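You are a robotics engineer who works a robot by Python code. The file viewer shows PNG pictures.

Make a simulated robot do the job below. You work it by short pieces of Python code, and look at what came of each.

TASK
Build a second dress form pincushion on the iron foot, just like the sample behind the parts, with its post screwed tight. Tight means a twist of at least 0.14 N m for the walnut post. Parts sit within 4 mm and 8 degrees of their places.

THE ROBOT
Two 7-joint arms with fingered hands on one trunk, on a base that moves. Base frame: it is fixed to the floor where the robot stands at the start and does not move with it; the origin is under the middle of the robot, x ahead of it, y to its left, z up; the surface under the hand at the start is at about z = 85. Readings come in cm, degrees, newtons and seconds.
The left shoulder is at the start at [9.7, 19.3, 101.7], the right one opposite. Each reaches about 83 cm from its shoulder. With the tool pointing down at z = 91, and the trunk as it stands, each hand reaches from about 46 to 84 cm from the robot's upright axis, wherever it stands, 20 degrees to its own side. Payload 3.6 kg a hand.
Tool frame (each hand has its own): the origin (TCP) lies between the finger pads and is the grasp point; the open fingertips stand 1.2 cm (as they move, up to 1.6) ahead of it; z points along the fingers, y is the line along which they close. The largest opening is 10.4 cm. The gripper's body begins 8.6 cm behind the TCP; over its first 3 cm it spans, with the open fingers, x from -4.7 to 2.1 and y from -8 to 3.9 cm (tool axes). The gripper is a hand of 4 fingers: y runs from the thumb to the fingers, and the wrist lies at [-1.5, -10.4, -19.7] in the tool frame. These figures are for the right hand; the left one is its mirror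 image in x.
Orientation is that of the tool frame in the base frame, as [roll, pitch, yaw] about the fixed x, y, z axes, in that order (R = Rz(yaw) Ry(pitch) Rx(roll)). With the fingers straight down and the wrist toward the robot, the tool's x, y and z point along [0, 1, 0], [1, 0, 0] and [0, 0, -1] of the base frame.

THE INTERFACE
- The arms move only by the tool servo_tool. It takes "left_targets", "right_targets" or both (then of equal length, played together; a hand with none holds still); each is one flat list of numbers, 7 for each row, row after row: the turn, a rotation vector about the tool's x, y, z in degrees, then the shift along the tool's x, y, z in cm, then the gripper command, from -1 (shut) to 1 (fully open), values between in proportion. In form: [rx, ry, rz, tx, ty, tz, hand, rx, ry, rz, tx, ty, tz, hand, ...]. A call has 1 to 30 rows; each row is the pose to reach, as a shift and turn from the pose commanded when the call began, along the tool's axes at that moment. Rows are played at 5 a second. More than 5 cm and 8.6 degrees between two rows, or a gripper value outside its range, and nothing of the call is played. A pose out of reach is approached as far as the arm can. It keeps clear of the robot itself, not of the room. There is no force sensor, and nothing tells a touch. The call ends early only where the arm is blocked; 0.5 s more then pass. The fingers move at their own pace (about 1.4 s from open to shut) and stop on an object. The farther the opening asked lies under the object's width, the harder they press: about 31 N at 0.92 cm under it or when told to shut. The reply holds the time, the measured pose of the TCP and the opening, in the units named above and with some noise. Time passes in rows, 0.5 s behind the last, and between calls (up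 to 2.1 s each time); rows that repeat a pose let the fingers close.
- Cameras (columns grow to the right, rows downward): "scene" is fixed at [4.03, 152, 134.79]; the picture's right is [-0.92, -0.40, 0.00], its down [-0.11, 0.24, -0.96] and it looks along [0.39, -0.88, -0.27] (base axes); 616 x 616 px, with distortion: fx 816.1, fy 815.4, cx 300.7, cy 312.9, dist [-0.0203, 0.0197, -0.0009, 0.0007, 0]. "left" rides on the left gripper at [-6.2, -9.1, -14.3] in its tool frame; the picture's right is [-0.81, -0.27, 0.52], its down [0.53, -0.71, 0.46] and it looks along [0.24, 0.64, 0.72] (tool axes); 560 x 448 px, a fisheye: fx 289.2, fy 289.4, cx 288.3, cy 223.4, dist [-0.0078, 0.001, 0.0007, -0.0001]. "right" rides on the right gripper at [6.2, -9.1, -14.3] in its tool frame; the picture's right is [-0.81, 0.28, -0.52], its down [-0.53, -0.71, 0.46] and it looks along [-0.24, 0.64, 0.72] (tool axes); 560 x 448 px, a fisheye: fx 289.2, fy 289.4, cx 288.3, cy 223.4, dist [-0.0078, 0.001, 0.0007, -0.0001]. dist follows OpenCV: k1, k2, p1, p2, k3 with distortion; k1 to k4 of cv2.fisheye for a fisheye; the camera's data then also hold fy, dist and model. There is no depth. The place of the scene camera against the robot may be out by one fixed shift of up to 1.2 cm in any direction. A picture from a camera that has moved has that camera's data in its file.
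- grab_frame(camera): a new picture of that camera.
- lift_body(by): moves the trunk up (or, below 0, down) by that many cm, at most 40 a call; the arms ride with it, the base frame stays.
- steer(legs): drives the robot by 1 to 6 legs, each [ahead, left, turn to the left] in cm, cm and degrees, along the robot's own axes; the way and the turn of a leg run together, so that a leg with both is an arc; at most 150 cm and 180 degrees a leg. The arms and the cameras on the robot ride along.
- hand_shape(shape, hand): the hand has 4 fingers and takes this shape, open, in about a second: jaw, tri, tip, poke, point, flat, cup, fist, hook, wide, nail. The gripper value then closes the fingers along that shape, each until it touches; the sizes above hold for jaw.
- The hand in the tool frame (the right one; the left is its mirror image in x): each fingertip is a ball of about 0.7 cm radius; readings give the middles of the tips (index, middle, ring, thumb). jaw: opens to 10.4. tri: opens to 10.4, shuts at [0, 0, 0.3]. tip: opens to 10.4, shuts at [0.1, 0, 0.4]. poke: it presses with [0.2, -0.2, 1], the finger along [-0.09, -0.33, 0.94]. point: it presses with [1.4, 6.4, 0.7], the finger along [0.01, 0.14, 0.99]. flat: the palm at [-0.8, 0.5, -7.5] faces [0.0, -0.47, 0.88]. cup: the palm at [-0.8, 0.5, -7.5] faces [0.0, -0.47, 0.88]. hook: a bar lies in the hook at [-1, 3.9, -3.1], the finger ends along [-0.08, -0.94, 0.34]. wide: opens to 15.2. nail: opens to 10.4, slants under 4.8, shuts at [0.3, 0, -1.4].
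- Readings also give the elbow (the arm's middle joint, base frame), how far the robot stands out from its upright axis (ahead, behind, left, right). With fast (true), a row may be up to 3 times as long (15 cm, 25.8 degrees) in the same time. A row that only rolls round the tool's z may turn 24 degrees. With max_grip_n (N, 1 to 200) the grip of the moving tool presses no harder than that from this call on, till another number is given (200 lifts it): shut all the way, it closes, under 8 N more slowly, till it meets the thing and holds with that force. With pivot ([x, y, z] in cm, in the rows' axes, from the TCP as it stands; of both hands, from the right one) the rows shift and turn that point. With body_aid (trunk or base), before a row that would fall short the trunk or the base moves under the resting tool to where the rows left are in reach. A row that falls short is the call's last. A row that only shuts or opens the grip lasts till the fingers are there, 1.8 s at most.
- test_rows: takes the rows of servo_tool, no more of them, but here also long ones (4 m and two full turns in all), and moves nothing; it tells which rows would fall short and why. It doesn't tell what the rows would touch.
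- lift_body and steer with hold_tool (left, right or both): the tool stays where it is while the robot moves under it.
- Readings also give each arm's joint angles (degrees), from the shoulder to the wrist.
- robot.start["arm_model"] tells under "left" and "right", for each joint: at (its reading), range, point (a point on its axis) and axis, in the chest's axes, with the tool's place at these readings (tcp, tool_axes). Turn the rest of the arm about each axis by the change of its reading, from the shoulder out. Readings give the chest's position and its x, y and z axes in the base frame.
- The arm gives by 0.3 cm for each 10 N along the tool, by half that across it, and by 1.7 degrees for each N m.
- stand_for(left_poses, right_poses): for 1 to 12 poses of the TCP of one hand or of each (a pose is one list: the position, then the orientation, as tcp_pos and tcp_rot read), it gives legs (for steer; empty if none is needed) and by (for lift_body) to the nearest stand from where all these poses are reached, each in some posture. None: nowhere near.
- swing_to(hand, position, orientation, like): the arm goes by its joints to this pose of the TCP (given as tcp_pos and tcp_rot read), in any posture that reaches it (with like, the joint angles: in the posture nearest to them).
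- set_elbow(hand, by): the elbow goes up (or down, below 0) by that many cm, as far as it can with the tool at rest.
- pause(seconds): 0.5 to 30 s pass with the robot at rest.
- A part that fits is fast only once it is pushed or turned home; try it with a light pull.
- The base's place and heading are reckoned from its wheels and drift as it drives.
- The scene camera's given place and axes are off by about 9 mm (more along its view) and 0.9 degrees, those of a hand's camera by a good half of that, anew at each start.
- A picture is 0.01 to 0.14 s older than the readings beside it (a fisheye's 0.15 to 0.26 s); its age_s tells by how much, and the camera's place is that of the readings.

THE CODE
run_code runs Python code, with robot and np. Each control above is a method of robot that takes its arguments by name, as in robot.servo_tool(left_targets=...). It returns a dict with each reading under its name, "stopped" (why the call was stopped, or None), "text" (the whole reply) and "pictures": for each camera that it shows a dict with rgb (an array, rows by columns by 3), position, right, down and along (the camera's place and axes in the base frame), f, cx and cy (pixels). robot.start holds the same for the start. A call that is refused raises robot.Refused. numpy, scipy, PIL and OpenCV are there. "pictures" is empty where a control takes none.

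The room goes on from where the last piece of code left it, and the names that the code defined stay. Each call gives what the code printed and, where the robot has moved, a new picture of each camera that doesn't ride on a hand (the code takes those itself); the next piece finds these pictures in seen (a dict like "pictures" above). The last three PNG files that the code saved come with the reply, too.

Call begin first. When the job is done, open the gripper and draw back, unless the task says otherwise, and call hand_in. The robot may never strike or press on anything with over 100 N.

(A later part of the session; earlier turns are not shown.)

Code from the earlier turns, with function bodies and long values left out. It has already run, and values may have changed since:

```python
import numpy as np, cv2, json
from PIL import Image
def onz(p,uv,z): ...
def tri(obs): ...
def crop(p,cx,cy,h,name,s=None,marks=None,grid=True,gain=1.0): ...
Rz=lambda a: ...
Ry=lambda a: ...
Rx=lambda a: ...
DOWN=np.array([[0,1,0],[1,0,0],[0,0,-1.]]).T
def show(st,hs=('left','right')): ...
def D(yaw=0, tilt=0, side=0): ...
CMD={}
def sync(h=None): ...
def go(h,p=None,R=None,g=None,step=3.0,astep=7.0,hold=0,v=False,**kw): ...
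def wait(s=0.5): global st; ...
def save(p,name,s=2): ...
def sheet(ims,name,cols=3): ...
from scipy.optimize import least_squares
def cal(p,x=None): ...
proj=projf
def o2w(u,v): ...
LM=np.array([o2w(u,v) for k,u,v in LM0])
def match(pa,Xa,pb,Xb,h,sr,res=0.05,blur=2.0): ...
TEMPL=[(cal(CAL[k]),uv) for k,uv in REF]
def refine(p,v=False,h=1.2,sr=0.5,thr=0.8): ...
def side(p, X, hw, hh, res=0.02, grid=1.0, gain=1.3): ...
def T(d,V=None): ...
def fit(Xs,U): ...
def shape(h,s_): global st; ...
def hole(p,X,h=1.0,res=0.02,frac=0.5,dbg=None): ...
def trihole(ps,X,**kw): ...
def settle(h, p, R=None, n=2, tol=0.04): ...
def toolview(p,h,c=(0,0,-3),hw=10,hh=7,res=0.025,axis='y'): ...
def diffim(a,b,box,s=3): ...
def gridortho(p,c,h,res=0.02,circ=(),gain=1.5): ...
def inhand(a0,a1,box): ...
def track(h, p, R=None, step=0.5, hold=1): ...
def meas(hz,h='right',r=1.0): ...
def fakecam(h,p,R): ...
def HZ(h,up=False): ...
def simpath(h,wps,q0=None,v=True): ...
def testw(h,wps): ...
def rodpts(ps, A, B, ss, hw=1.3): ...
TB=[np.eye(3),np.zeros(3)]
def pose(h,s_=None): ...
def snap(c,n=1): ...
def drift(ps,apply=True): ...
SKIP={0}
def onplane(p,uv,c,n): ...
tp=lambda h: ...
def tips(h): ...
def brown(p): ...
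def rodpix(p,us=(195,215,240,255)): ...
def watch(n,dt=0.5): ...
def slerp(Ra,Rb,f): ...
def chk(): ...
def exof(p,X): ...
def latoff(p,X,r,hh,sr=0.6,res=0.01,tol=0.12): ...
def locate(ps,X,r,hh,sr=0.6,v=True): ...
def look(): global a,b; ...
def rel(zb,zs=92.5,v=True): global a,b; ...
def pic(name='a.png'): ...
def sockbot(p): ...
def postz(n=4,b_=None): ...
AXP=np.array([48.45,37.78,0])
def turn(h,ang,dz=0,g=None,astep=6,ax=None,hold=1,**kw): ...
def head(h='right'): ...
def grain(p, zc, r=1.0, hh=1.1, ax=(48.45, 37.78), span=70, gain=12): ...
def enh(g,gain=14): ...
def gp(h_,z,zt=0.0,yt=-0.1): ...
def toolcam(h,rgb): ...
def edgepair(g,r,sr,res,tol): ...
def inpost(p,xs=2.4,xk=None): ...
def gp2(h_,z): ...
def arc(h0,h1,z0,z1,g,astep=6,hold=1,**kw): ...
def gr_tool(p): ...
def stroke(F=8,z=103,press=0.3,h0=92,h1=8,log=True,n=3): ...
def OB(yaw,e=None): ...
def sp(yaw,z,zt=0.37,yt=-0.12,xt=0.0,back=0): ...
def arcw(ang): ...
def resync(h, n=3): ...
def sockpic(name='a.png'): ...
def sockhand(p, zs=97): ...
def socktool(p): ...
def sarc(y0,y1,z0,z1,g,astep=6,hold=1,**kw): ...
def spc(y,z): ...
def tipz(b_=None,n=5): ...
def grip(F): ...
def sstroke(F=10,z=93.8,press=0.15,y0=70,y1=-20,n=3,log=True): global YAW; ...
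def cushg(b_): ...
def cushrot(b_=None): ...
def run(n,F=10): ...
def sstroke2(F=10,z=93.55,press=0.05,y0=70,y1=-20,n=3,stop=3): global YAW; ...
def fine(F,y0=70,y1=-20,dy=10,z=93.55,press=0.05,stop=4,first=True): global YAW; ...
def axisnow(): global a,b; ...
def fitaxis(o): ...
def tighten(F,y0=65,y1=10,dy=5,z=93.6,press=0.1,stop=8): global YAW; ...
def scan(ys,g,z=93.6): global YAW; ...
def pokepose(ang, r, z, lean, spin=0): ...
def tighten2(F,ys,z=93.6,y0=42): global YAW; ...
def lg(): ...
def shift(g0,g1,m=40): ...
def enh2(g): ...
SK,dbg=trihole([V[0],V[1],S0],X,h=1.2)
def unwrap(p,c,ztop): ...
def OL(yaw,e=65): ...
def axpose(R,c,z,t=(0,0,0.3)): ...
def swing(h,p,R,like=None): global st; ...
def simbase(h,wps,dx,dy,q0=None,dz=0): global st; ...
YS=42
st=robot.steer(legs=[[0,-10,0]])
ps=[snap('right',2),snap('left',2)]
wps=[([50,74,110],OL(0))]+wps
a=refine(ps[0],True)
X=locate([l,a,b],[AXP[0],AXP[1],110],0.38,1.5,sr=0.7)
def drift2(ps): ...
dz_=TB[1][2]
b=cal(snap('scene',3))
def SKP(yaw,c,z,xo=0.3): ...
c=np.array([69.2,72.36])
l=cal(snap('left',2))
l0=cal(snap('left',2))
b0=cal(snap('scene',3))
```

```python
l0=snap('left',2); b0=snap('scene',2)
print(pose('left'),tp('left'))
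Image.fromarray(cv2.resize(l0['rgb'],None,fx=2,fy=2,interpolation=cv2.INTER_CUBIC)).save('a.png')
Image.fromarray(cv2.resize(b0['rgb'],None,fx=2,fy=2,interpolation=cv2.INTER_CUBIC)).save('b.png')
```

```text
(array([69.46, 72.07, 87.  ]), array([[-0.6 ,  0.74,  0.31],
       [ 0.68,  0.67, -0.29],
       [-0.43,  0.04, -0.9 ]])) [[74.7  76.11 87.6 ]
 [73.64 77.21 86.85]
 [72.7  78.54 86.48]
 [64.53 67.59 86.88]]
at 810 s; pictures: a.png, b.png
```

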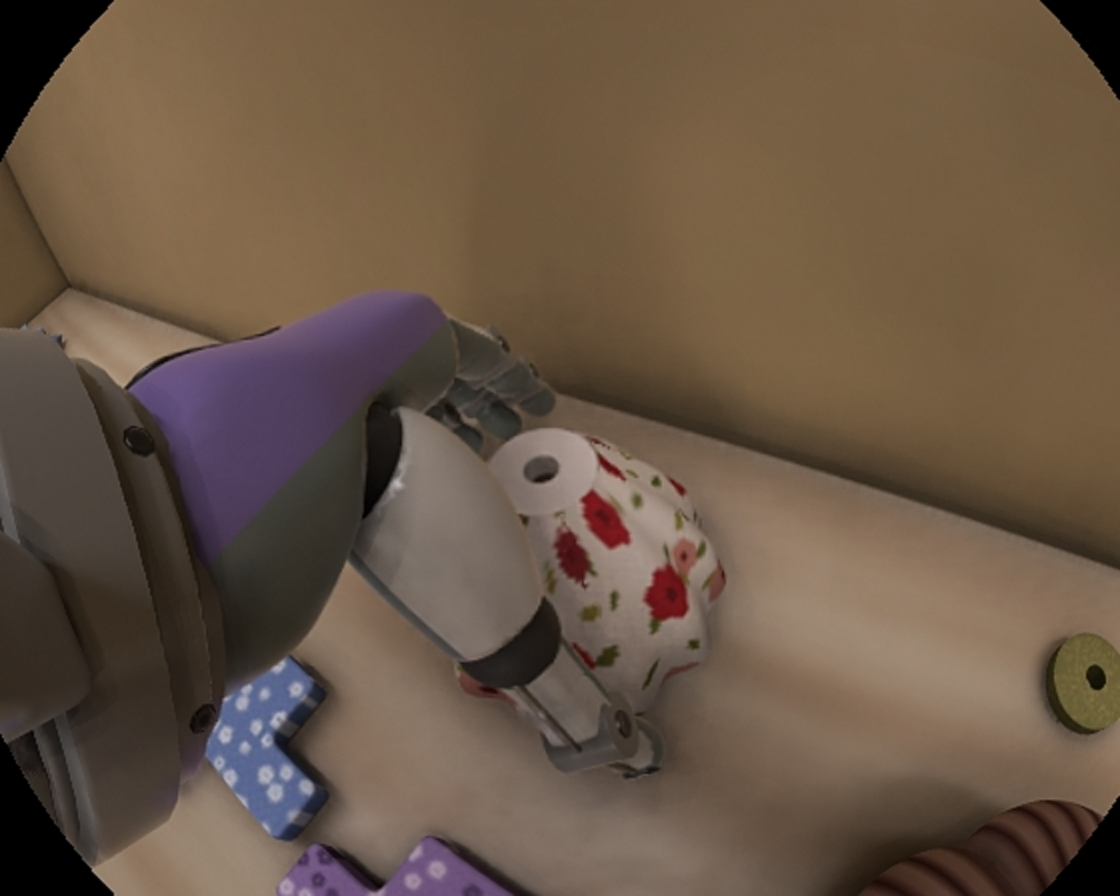

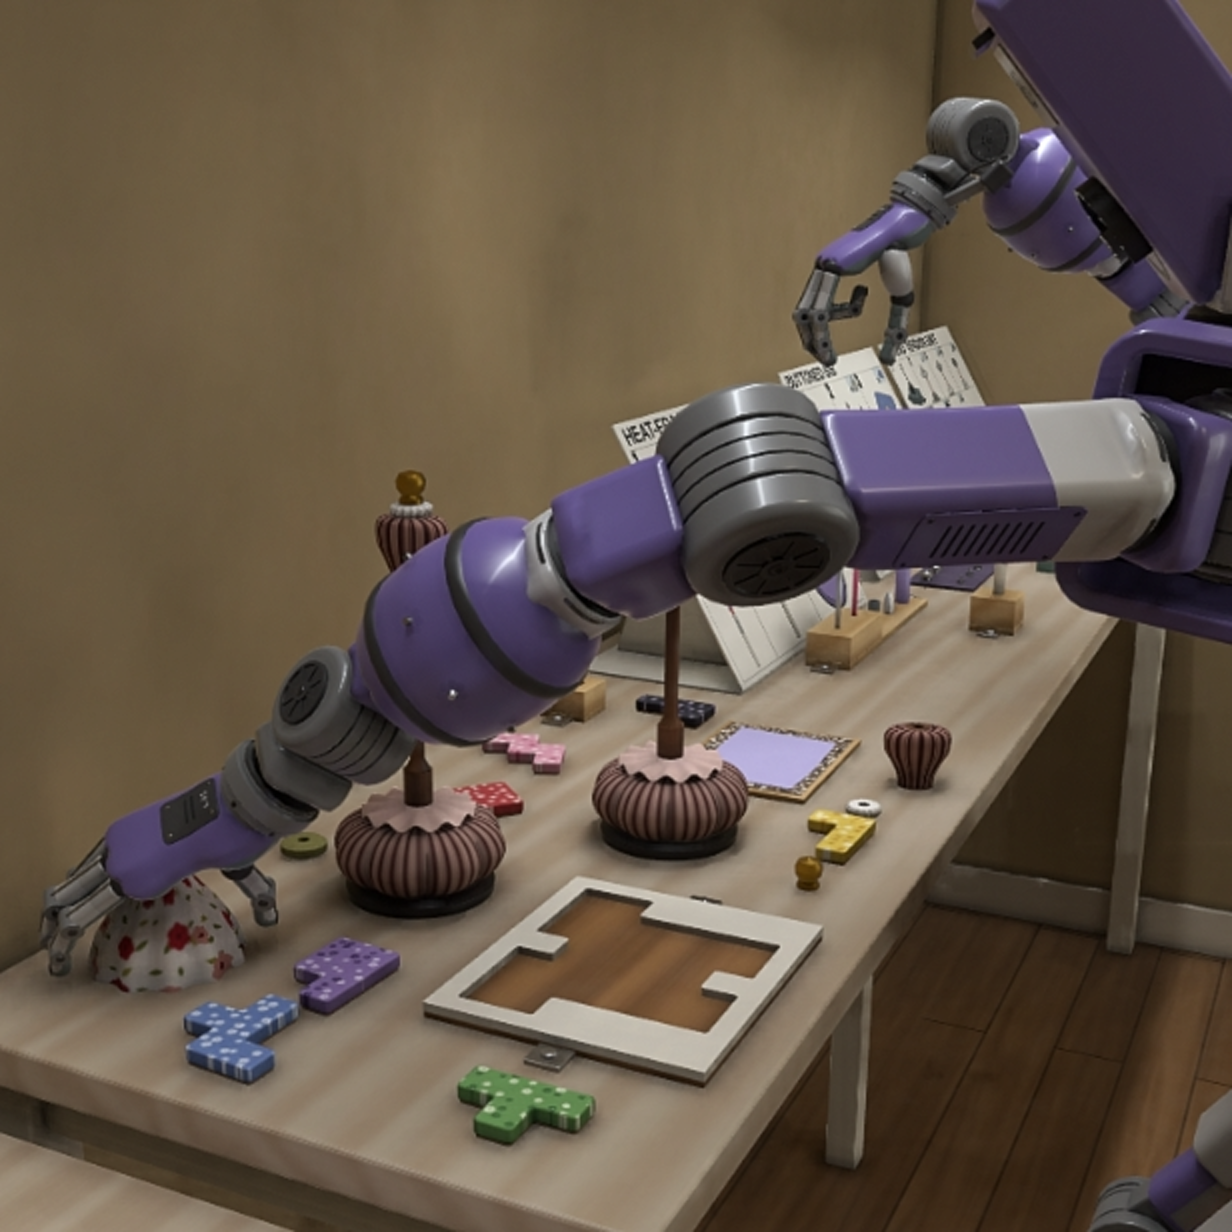

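```python
go('left',g=-1,hold=4,max_grip_n=5,v=True)
print(tp('left'),st['left_gripper_width'])
wait(0.5); print(tp('left'),st['left_gripper_width'])
l1=snap('left',2); b1=snap('scene',2)
Image.fromarray(cv2.resize(l1['rgb'],None,fx=2,fy=2,interpolation=cv2.INTER_CUBIC)).save('a.png')
sheet([crop(b0,90,450,80,None,s=5),crop(b1,90,450,80,None,s=5)],'b.png',2)
```

```text
left at [69.21, 72.24, 87.02] [177.5, 25.3, 131.4] err [ 0.1   0.02 -0.11] [-0.06  0.12  0.02] w 8.58 q [-55. 135.  38.  59.  79. -15.  91.]
[[73.49 74.77 87.14]
 [72.61 76.03 86.38]
 [71.25 77.09 86.09]
 [65.82 68.47 86.59]] 8.58
[[73.49 74.78 87.13]
 [72.61 76.04 86.37]
 [71.25 77.1  86.08]
 [65.82 68.48 86.58]] 8.58
at 812 s; pictures: scene, a.png, b.png
```

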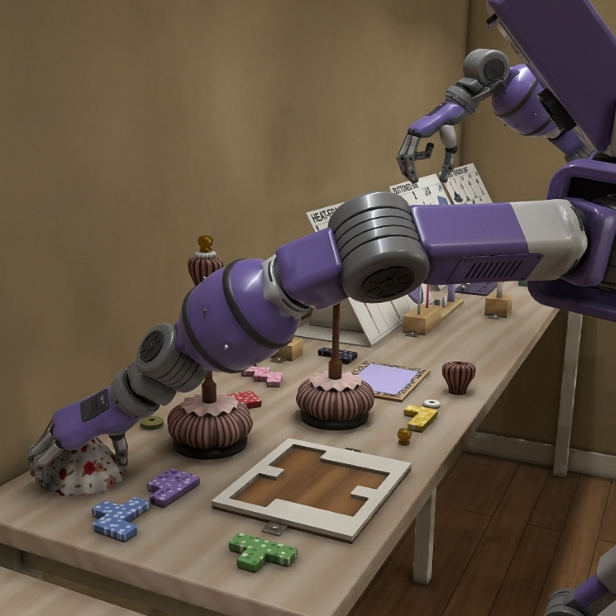

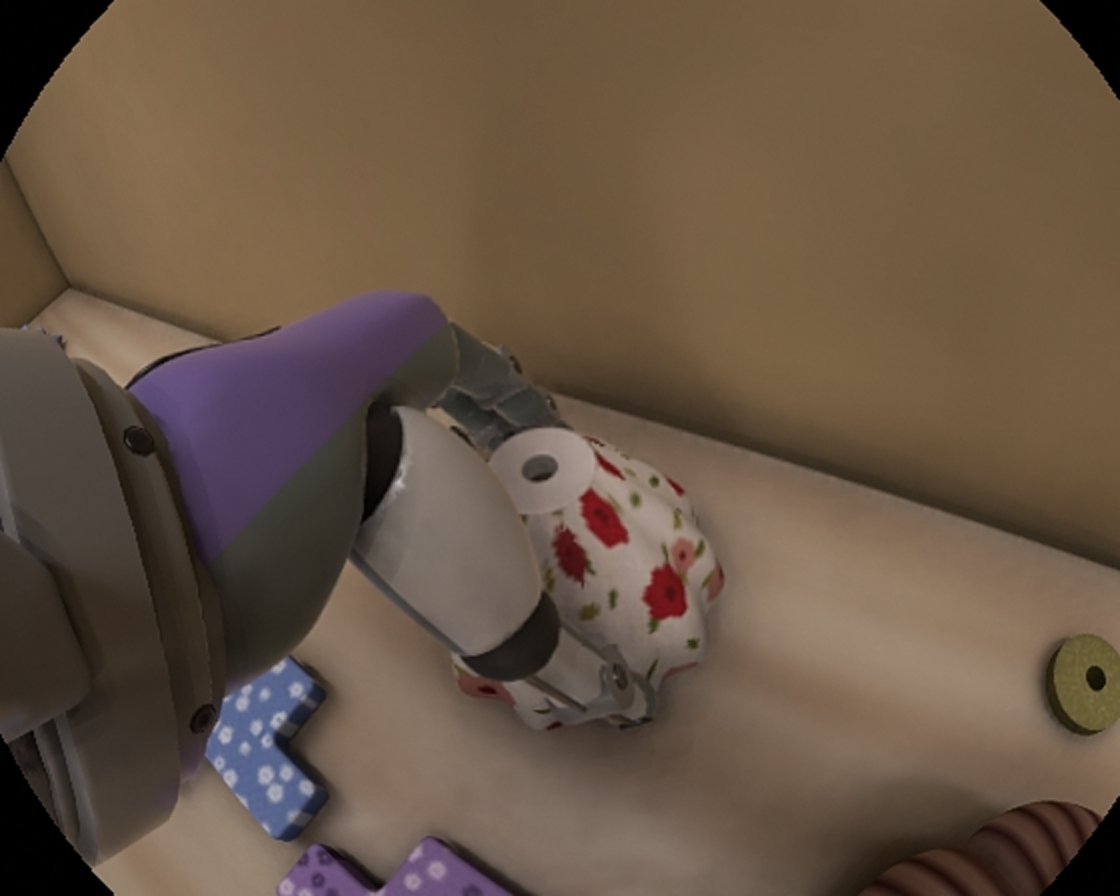

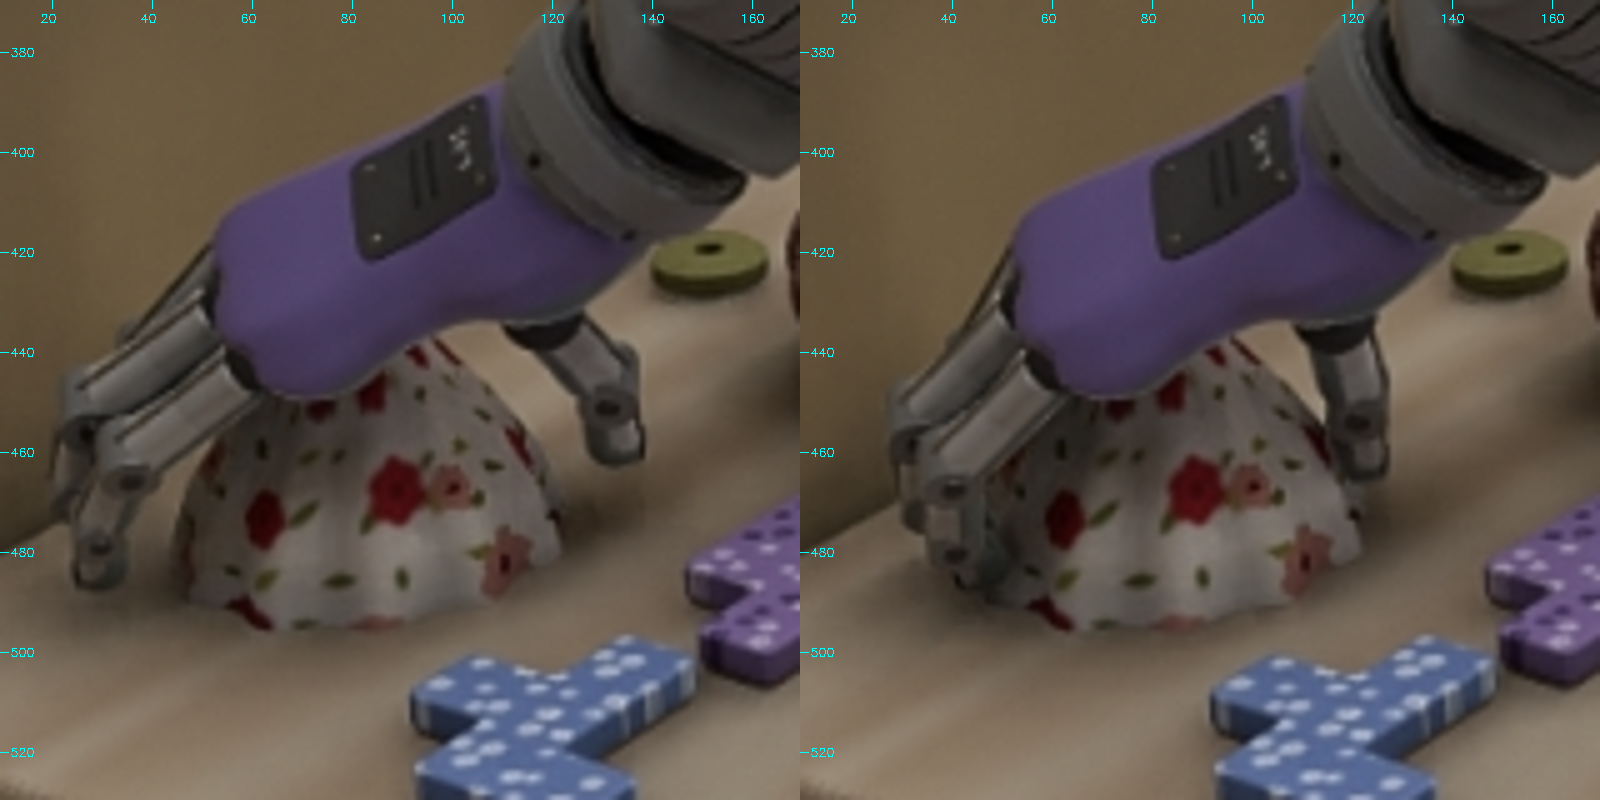

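```python
p0,R0=CMD['left']
go('left',p0+[0,0,1.2],step=0.4,hold=2)
l2=snap('left',2); print(st['left_gripper_width'],inhand(l1,l2,(265,215,350,320)))
wait(2.0)
l3=snap('left',2); b1=snap('scene',2); print(st['left_gripper_width'],inhand(l1,l3,(265,215,350,320)),inhand(l1,l3,(250,218,292,250)),inhand(l1,l3,(310,270,355,320)))
print(tp('left'))
sheet([crop(l1,290,280,100,None,s=4),crop(l3,290,280,100,None,s=4)],'a.png',2)
sheet([crop(b0,90,450,80,None,s=5),crop(b1,90,450,80,None,s=5)],'b.png',2)
```

```text
8.51 [-0.46  1.01  0.97]
8.38 [-1.16  1.    0.97] [-1.34  0.71  0.99] [-1.11  0.86  0.99]
[[73.49 74.86 88.41]
 [72.6  76.12 87.65]
 [71.24 77.19 87.26]
 [65.77 68.57 87.82]]
at 816 s; pictures: scene, a.png, b.png
```

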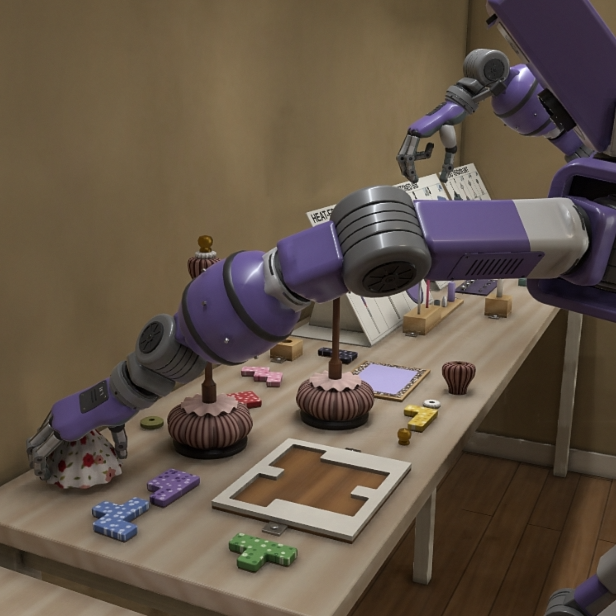

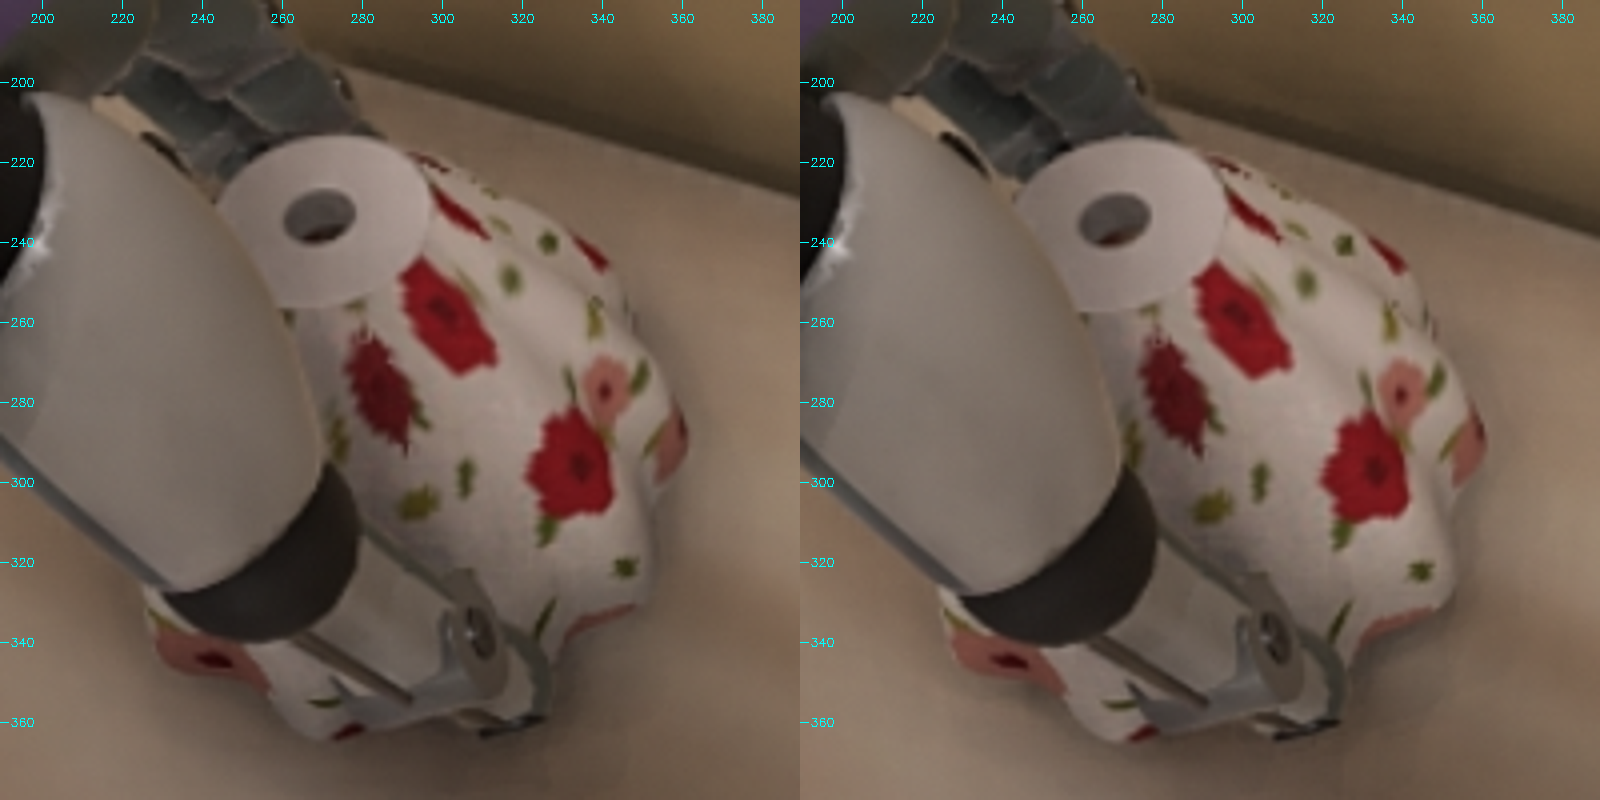

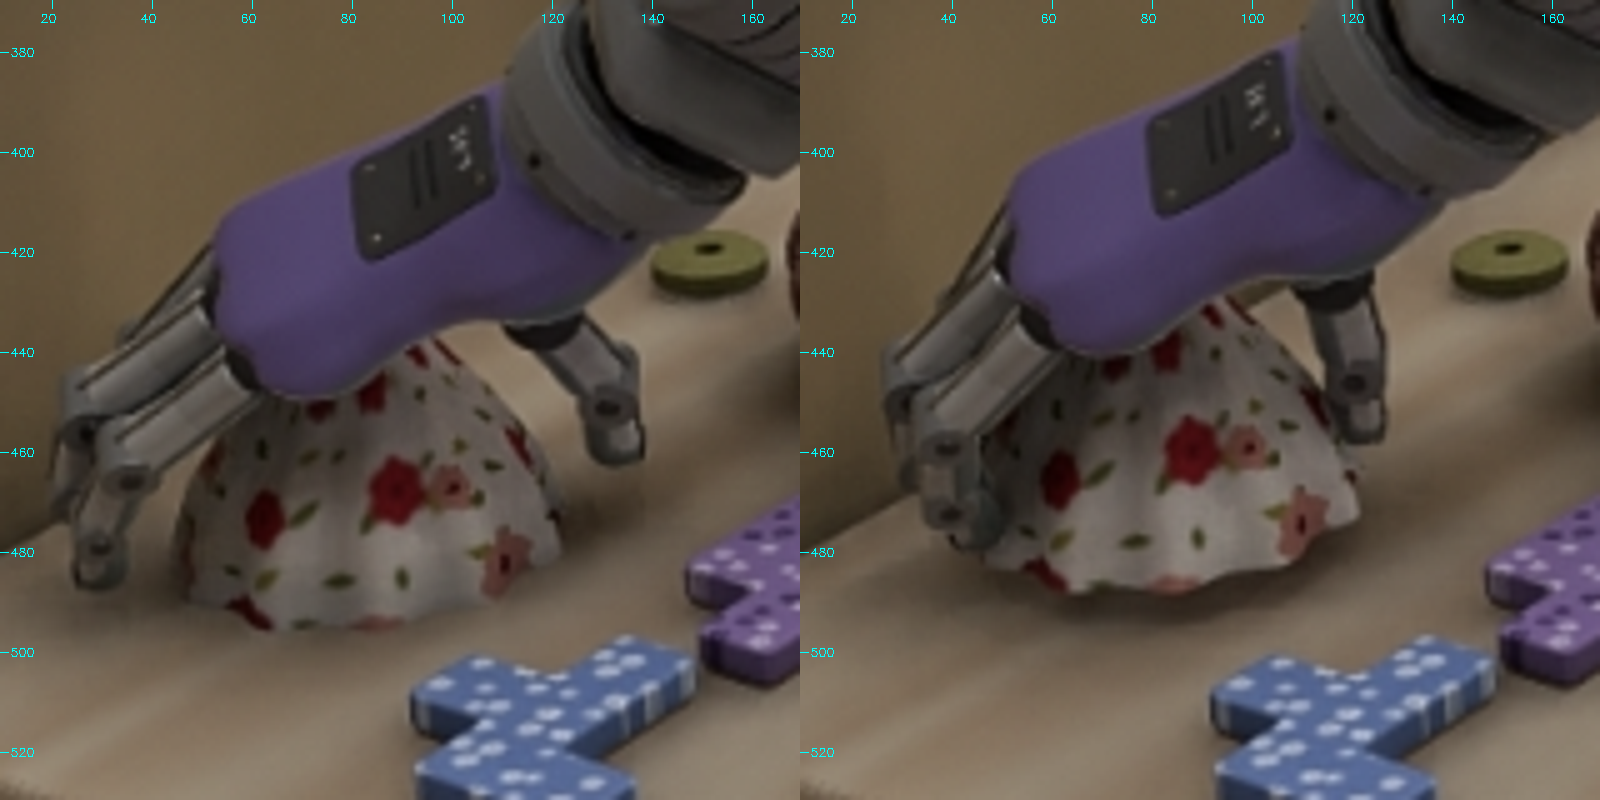

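```python
for i in range(3):
    wait(3.0); l4=snap('left',2); print(st['left_gripper_width'],inhand(l1,l4,(250,218,292,250)),inhand(l1,l4,(310,270,355,320)),np.array(st['left_fingertips']).tolist())
```

```text
8.64 [0.14 1.02 0.99] [0.31 0.45 0.98] [[-0.59, 4.8, 0.36], [1.12, 4.96, 0.4], [2.82, 4.66, 0.01], [-0.14, -5.21, 0.24]]
8.46 [-2.05  1.54  0.98] [-1.05  0.87  0.98] [[-0.59, 4.8, 0.36], [1.12, 4.96, 0.4], [2.64, 4.73, 0.05], [0.01, -5.13, 0.3]]
8.56 [-0.22  0.22  0.99] [-0.44  0.04  0.98] [[-0.59, 4.8, 0.36], [1.12, 4.96, 0.4], [2.81, 4.69, -0.05], [0.01, -5.13, 0.3]]
at 825 s; pictures: scene
```

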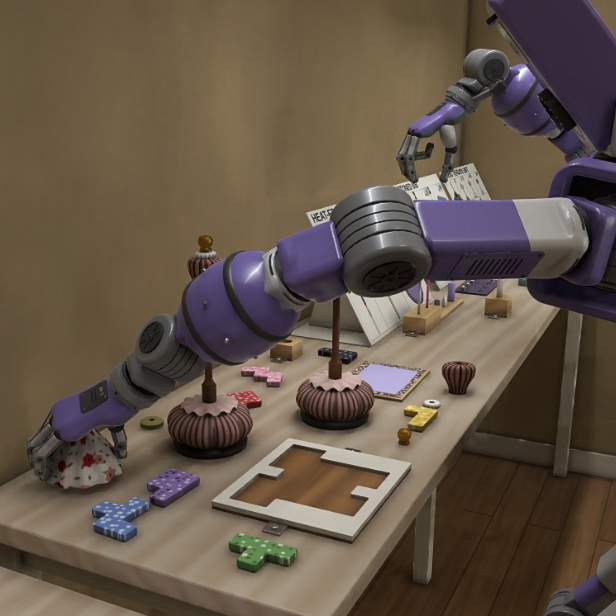

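```python
pG=np.array([69.56,72.09,87.0]); 
# tool pose at the moment of l1
pl,Rl=pose('left'); print(pl, CMD['left'][0])
q1=refine(l1,True); uv,W,dia=hole(q1,[69.25,72.44,91.46],h=0.9); print(uv,W,dia)
qc=cal(l1); print(onz(qc,uv,91.46))
# hole in the camera frame (calibrated camera)
Cm=np.array([qc['right'],qc['down'],qc['along']]); HC=Cm@(onz(qc,uv,91.46)-qc['position']); AC=Cm@np.array([0,0,1.]); print(HC,AC)
wps=[(np.array([69.0,72.6,95.]),SKP(42,SK,95)[1]),(np.array([60,76,104.]),SKP(36,SK,0)[1]),(np.array([51,72,119.]),SKP(31.5,SK,0)[1]),(np.array([46.5,50,120.]),SKP(31.5,SK,0)[1]),(np.array([46.7,38.1,119.]),SKP(31.5,SK,0)[1]),(np.array([46.7,38.1,102.5]),SKP(31.5,SK,0)[1])]
simpath('left',wps); print(testw('left',wps))
```

```text
[69.48 72.13 88.3 ] [69.38 72.02 88.33]
few 0
[269.06 234.28] [69.29 72.49 91.46] 0.8572711736790968
[69.29 72.49 91.46]
[-1.02  0.57 15.27] [-0.13 -0.67 -0.73]
[69.  72.6 95. ] [-43. 131.  38.  66.  87. -23.  79.] err 0.0 elb [ 28.  71. 123.] wr [ 54.  72. 112.]
[ 60.  76. 104.] [-18. 110.  36.  85.  88. -37.  60.] err 0.01 elb [ 17.  78. 125.] wr [ 45.  77. 121.]
[ 51.  72. 119.] [ 10. 100.  42.  99.  89. -69.  56.] err 0.0 elb [ 10.  79. 124.] wr [ 36.  74. 136.]
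[ 46.5  50.  120. ] [  9. 120.  48. 127.  88. -69. 102.] err 0.0 elb [ 14.  75. 134.] wr [ 32.  52. 137.]
[ 46.7  38.1 119. ] [  3. 143.  56. 126.  90. -65. 123.] err 0.0 elb [ 19.  66. 141.] wr [ 32.  41. 136.]
[ 46.7  38.1 102.5] [-21. 145.  49. 138.  54. -68. 151.] err 0.0 elb [ 28.  65. 134.] wr [ 32.  41. 119.]
10
every row is in reach
left fingertips at the last pose, as now bent (base frame): [[51.1, 40.1, 102.5], [50.5, 41.6, 101.8], [49.3, 42.9, 101.5], [42.4, 35.5, 102.0]]
at 825 s; pictures: scene
```

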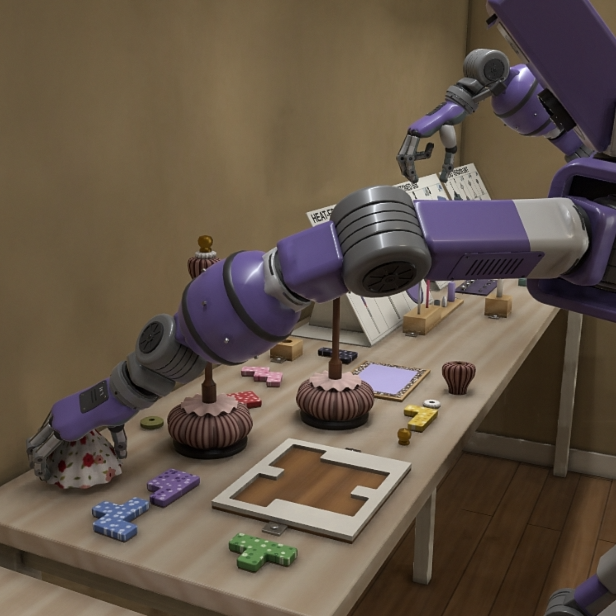

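```python
for p,R in wps[:3]:
    go('left',p,R,step=1.5,astep=3,v=True)
l4=snap('left',2); print(inhand(l1,l4,(250,218,292,250)),inhand(l1,l4,(310,270,355,320)))
Image.fromarray(cv2.resize(l4['rgb'],None,fx=2,fy=2,interpolation=cv2.INTER_CUBIC)).save('a.png')
```

```text
left at [68.87, 72.75, 94.93] [177.3, 24.9, 130.8] err [ 0.14 -0.04 -0.07] [ 0.09  0.01 -0.25] w 8.58 q [-43. 131.  38.  66.  86. -23.  79.]
left at [59.86, 76.16, 103.97] [177.8, 24.7, 124.8] err [ 0.14 -0.   -0.03] [-0.    0.49 -0.46] w 8.58 q [-18. 110.  36.  85.  88. -38.  59.]
left at [51.07, 72.03, 118.98] [177.5, 24.8, 120.7] err [ 0.34 -0.1  -0.02] [0.08 0.21 0.07] w 8.58 q [  5.  99.  48.  99.  88. -70.  56.]
[ 0.75 -0.16  0.97] [-0.41  0.53  0.96]
at 831 s; pictures: scene, a.png
```

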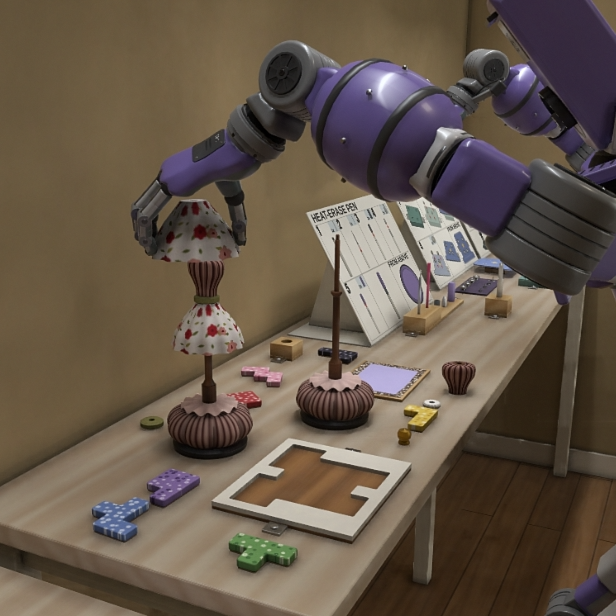

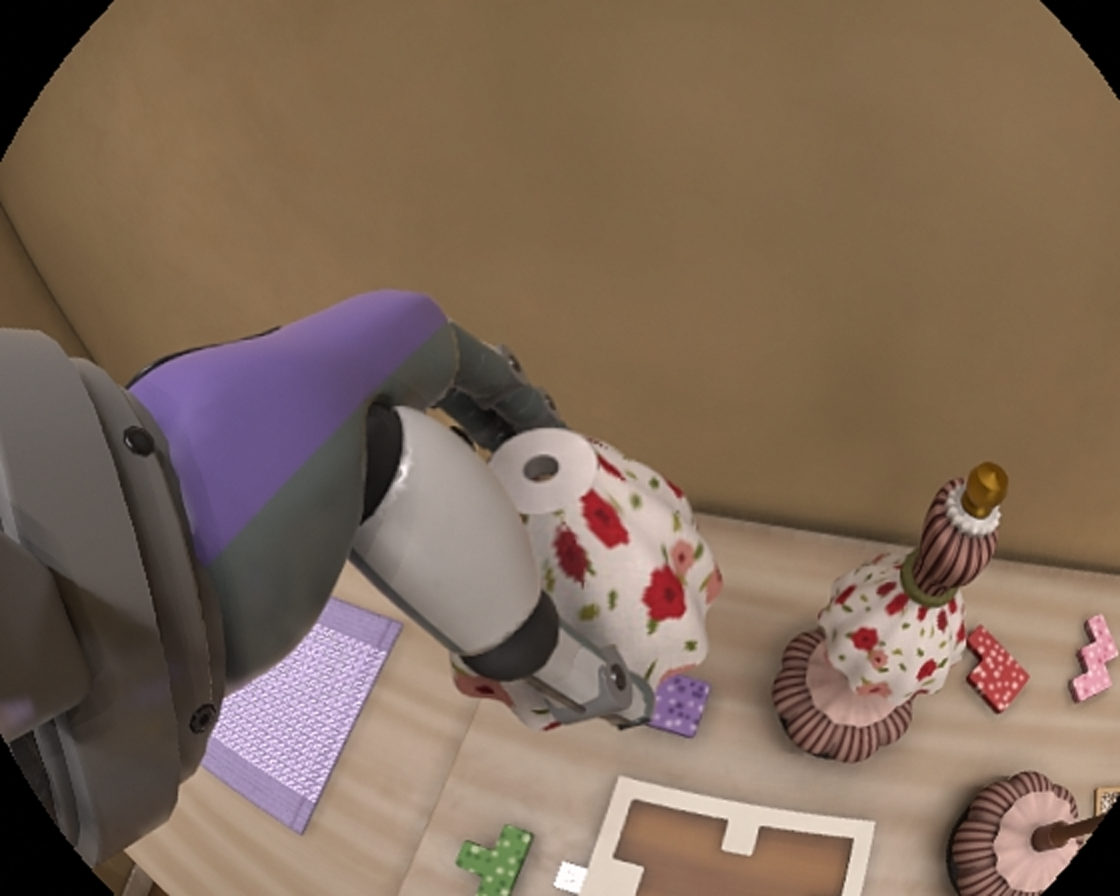

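```python
RS=SKP(31.5,SK,0)[1]
resync('left')
V=[]
for p in [(48,60,120),(47,52,120),(41,49,119.5),(44,45.5,119.5),(48.5,46,119.5)]:
    go('left',p,RS,step=1.5,astep=3,hold=1,v=True); wait(0.5); V.append(snap('left',2))
TIP=np.array([AXP[0],AXP[1],114.7])
ims=[]
for v in V:
    q=refine(v,True); uv=proj(q,TIP)[0]; ims.append(crop(v,uv[0],uv[1],50,None,s=5,marks=proj(q,[TIP,TIP-[0,0,8.8]])))
sheet(ims,'a.png',3)
Image.fromarray(cv2.resize(V[-1]['rgb'],None,fx=2,fy=2,interpolation=cv2.INTER_CUBIC)).save('b.png')
```

```text
left at [47.67, 60.27, 120.04] [177.6, 24.6, 120.8] err [-0.1   0.15  0.04] [0.21 0.38 0.12] w 8.58 q [  8. 105.  49. 119.  86. -74.  81.]
left at [46.66, 52.19, 120.01] [177.6, 24.8, 120.7] err [-0.14  0.07  0.01] [0.04 0.28 0.02] w 8.58 q [  7. 116.  50. 126.  87. -72.  98.]
left at [40.47, 49.29, 119.47] [177.6, 24.8, 120.7] err [-0.34  0.19 -0.03] [0.04 0.28 0.02] w 8.57 q [ 13. 114.  54. 138.  91. -78. 107.]
left at [43.53, 45.52, 119.48] [177.6, 24.8, 120.7] err [-0.29 -0.09 -0.02] [0.04 0.28 0.02] w 8.57 q [  8. 125.  54. 133.  90. -72. 113.]
left at [48.07, 46.16, 119.44] [177.2, 25.2, 120.4] err [-0.25  0.04 -0.06] [-0.12 -0.23 -0.11] w 8.57 q [  3. 128.  52. 125.  87. -67. 109.]
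refine 7 [ 0.09 -0.05  0.02  0.03 -0.13 -0.16] 0.17
refine 13 [ 0.18 -0.04 -0.02  0.04 -0.11 -0.03] 0.13
refine 13 [ 0.03 -0.06 -0.04 -0.02 -0.19 -0.09] 0.08
refine 14 [ 0.12  0.02  0.02 -0.04 -0.26 -0.09] 0.09
refine 12 [ 0.18 -0.03  0.01  0.04 -0.11 -0.03] 0.12
at 842 s; pictures: scene, a.png, b.png
```

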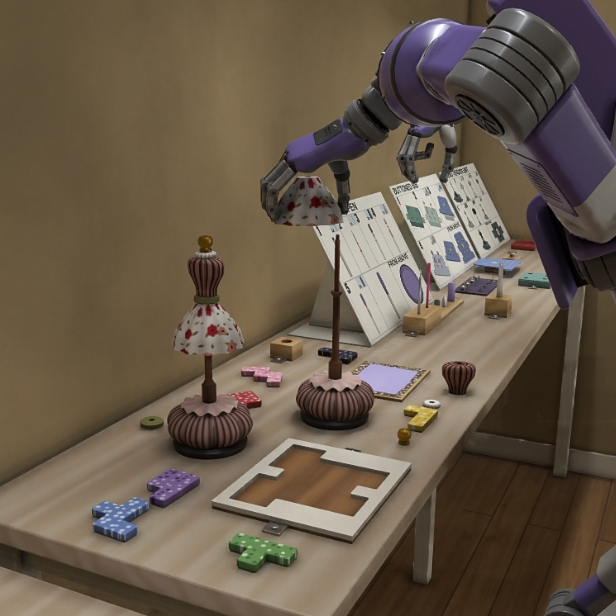

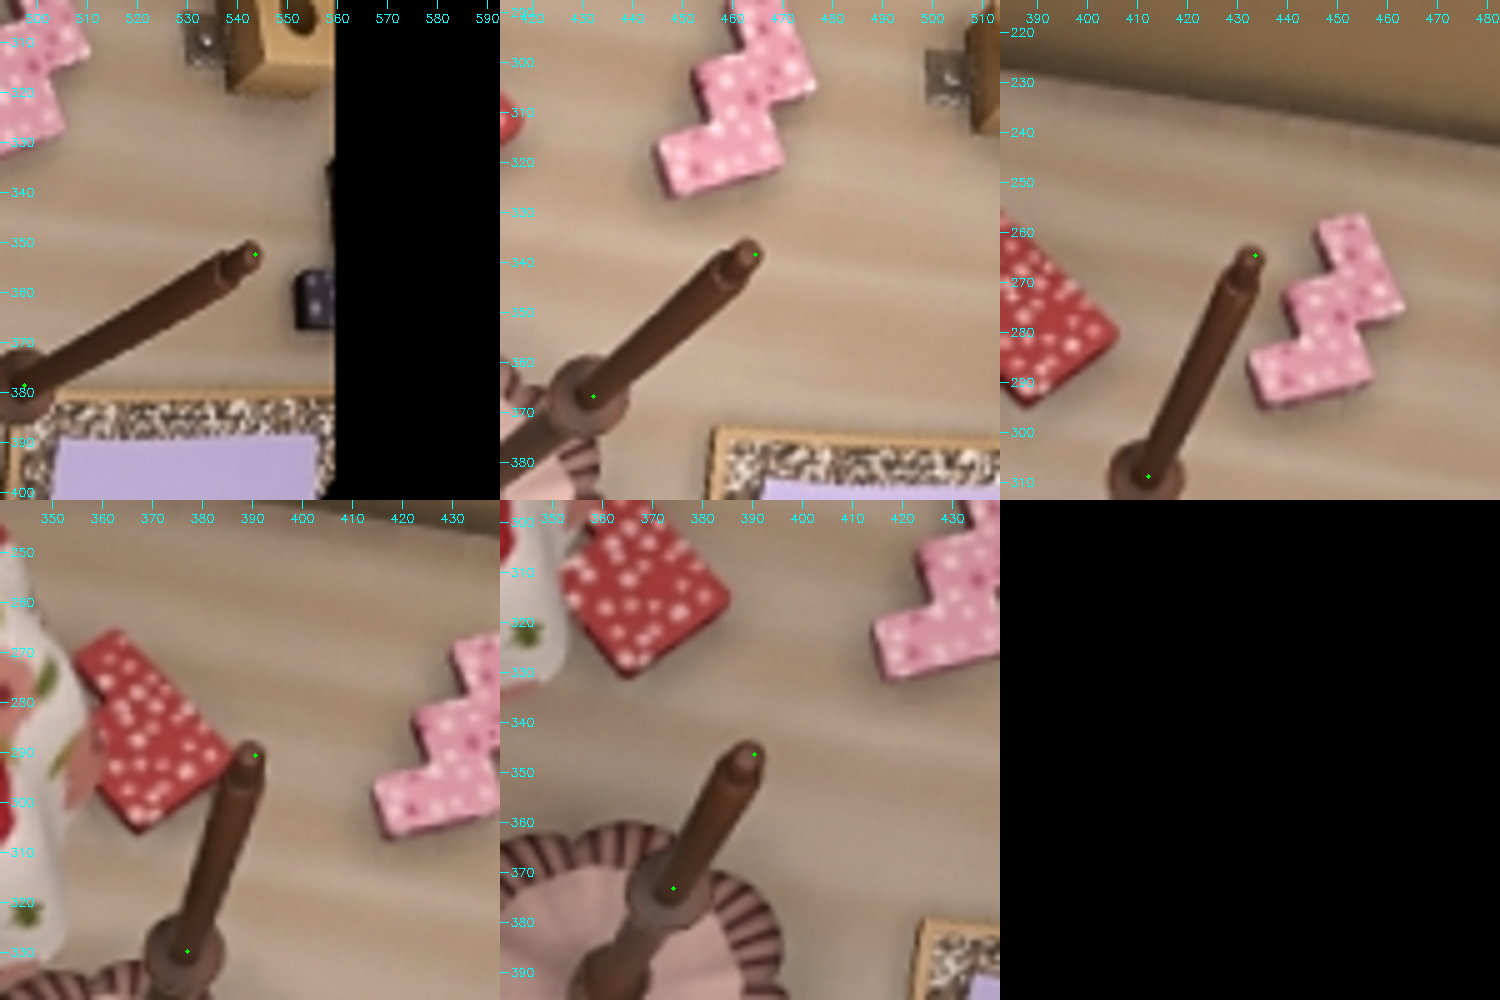

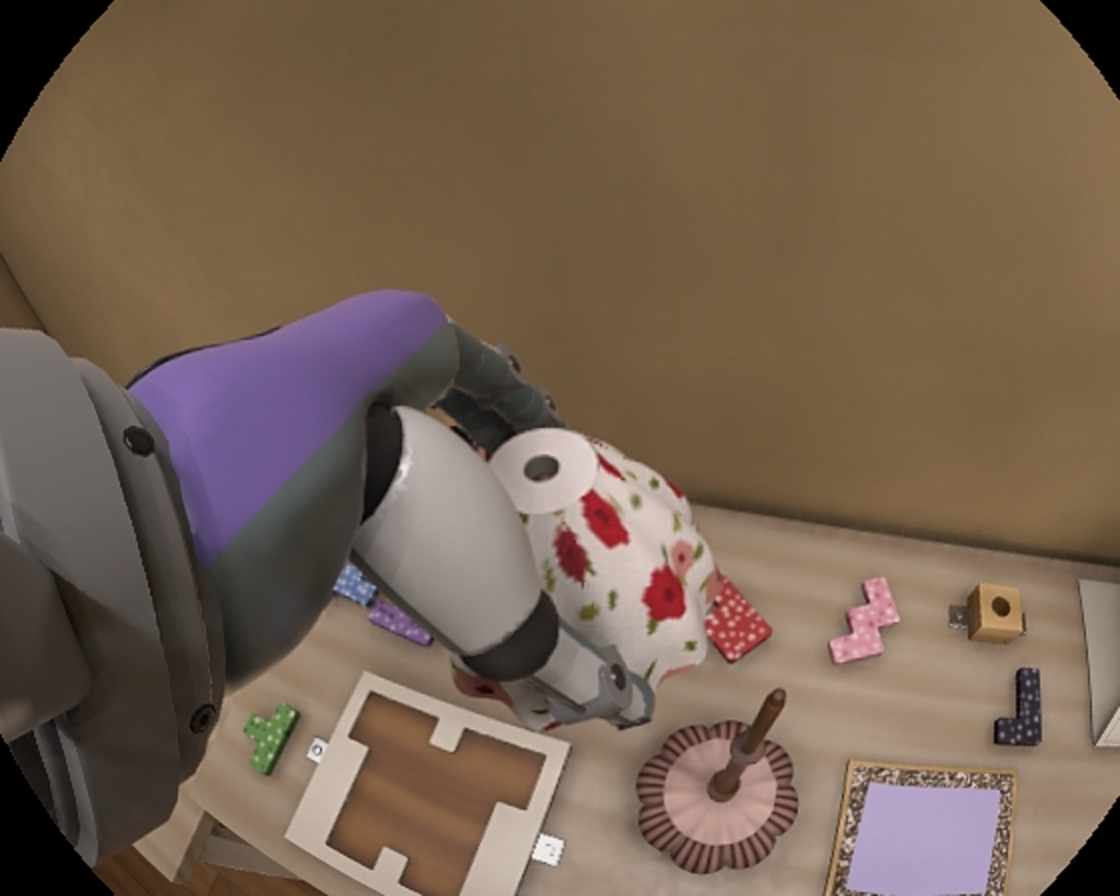

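```python
obs=[]
for v,d in zip(V,[(-1,-0.2),(-1.2,-0.4),(-1,0.4),(-0.8,-0.2),(-1,0)]):
    q=refine(v); obs.append((q,proj(q,TIP)[0]+d))
TIP,e=tri(obs); print(TIP,e)
def holew(v=True,n=2,Hc=None,h=0.9):
    global HC
    l=snap('left',n); q=refine(l,v); Cm=np.array([q['right'],q['down'],q['along']])
    X=q['position']+Cm.T@HC; uv,W,dia=hole(q,X,h=h)
    if v: print('hole',W,dia,'axis',Cm.T@AC,'pred',X)
    return W,l,q
W,l,q=holew()
pm=pose('left')[0]; 
go('left',CMD['left'][0]+np.r_[TIP[:2]-W[:2],-0.5],RS,step=1.0,hold=1,v=True); wait(0.5)
W,l,q=holew(); b=snap('scene',3); qb=refine(b,True)
sheet([side(qb,[TIP[0],TIP[1],117],7,8,0.02),cv2.resize(l['rgb'],None,fx=1.8,fy=1.8)],'a.png',2)
```

```text
[ 46.61  38.46 114.61] [array([-0.1,  0.1]), array([0.1, 0.2]), array([ 0.1, -0.3]), array([-0.1,  0.2]), array([ 0. , -0.3])]
refine 12 [ 0.18 -0.04  0.01  0.04 -0.11 -0.03] 0.13
hole [ 48.29  46.35 123.76] 0.9147529878606295 axis [-0.   -0.01  1.  ] pred [ 48.24  46.4  123.76]
left at [46.26, 38.2, 118.97] [177.2, 25.2, 120.5] err [-0.41 -0.02 -0.03] [-0.12 -0.23 -0.01] w 8.57 q [ -1. 141.  60. 127.  88. -69. 124.]
refine 13 [ 0.12 -0.05 -0.03 -0.01 -0.15 -0.08] 0.09
hole [ 46.49  38.51 123.24] 0.9191962586337339 axis [-0.   -0.01  1.  ] pred [ 46.44  38.55 123.24]
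refine 11 [ 0.    0.02 -0.04  0.01 -0.01 -0.02] 0.18
at 844 s; pictures: scene
```

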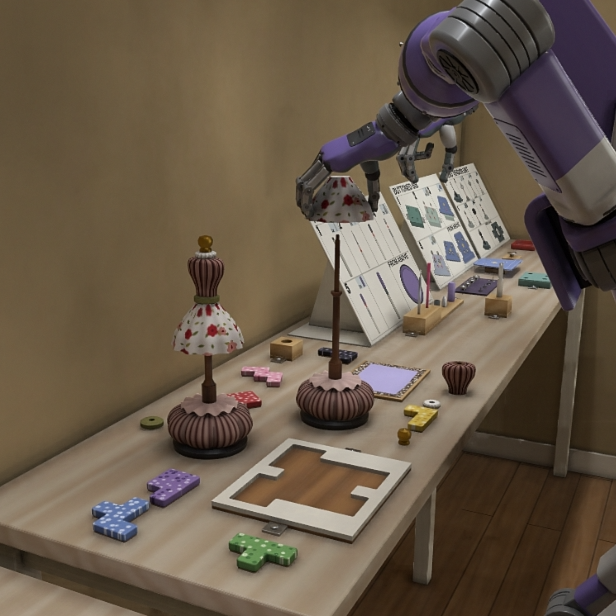

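```python
go('left',CMD['left'][0]+np.r_[TIP[:2]-W[:2],-3.0],step=0.8,hold=1,v=True); wait(0.5)
W,l,q=holew()
go('left',CMD['left'][0]+np.r_[TIP[:2]-W[:2],117.8-W[2]],step=0.6,hold=1,v=True); wait(0.5)
W,l,q=holew(); b=snap('scene',3); qb=refine(b,True)
sheet([side(qb,[TIP[0],TIP[1],113],7,8,0.02),cv2.resize(l['rgb'],None,fx=1.7,fy=1.7)],'a.png',2)
```

```text
left at [46.55, 38.22, 115.92] [177.4, 25.2, 120.5] err [-0.25  0.05 -0.08] [-0.21 -0.08 -0.09] w 8.57 q [ -6. 140.  60. 130.  82. -69. 128.]
refine 13 [ 0.15 -0.04  0.    0.   -0.14 -0.07] 0.09
hole [ 46.66  38.39 120.32] 0.9208569578352647 axis [-0. -0.  1.] pred [ 46.61  38.44 120.32]
left at [46.45, 38.17, 113.51] [177.3, 25.2, 120.5] err [-0.3  -0.07  0.03] [-0.17 -0.15 -0.05] w 8.57 q [ -8. 141.  58. 133.  77. -68. 133.]
refine 13 [ 0.13 -0.06 -0.08  0.02 -0.16 -0.04] 0.08
hole [ 46.58  38.44 117.85] 0.9238938200845663 axis [-0.   -0.01  1.  ] pred [ 46.53  38.49 117.85]
refine 11 [ 0.    0.02 -0.04  0.01 -0.01 -0.01] 0.18
at 848 s; pictures: scene, a.png
```

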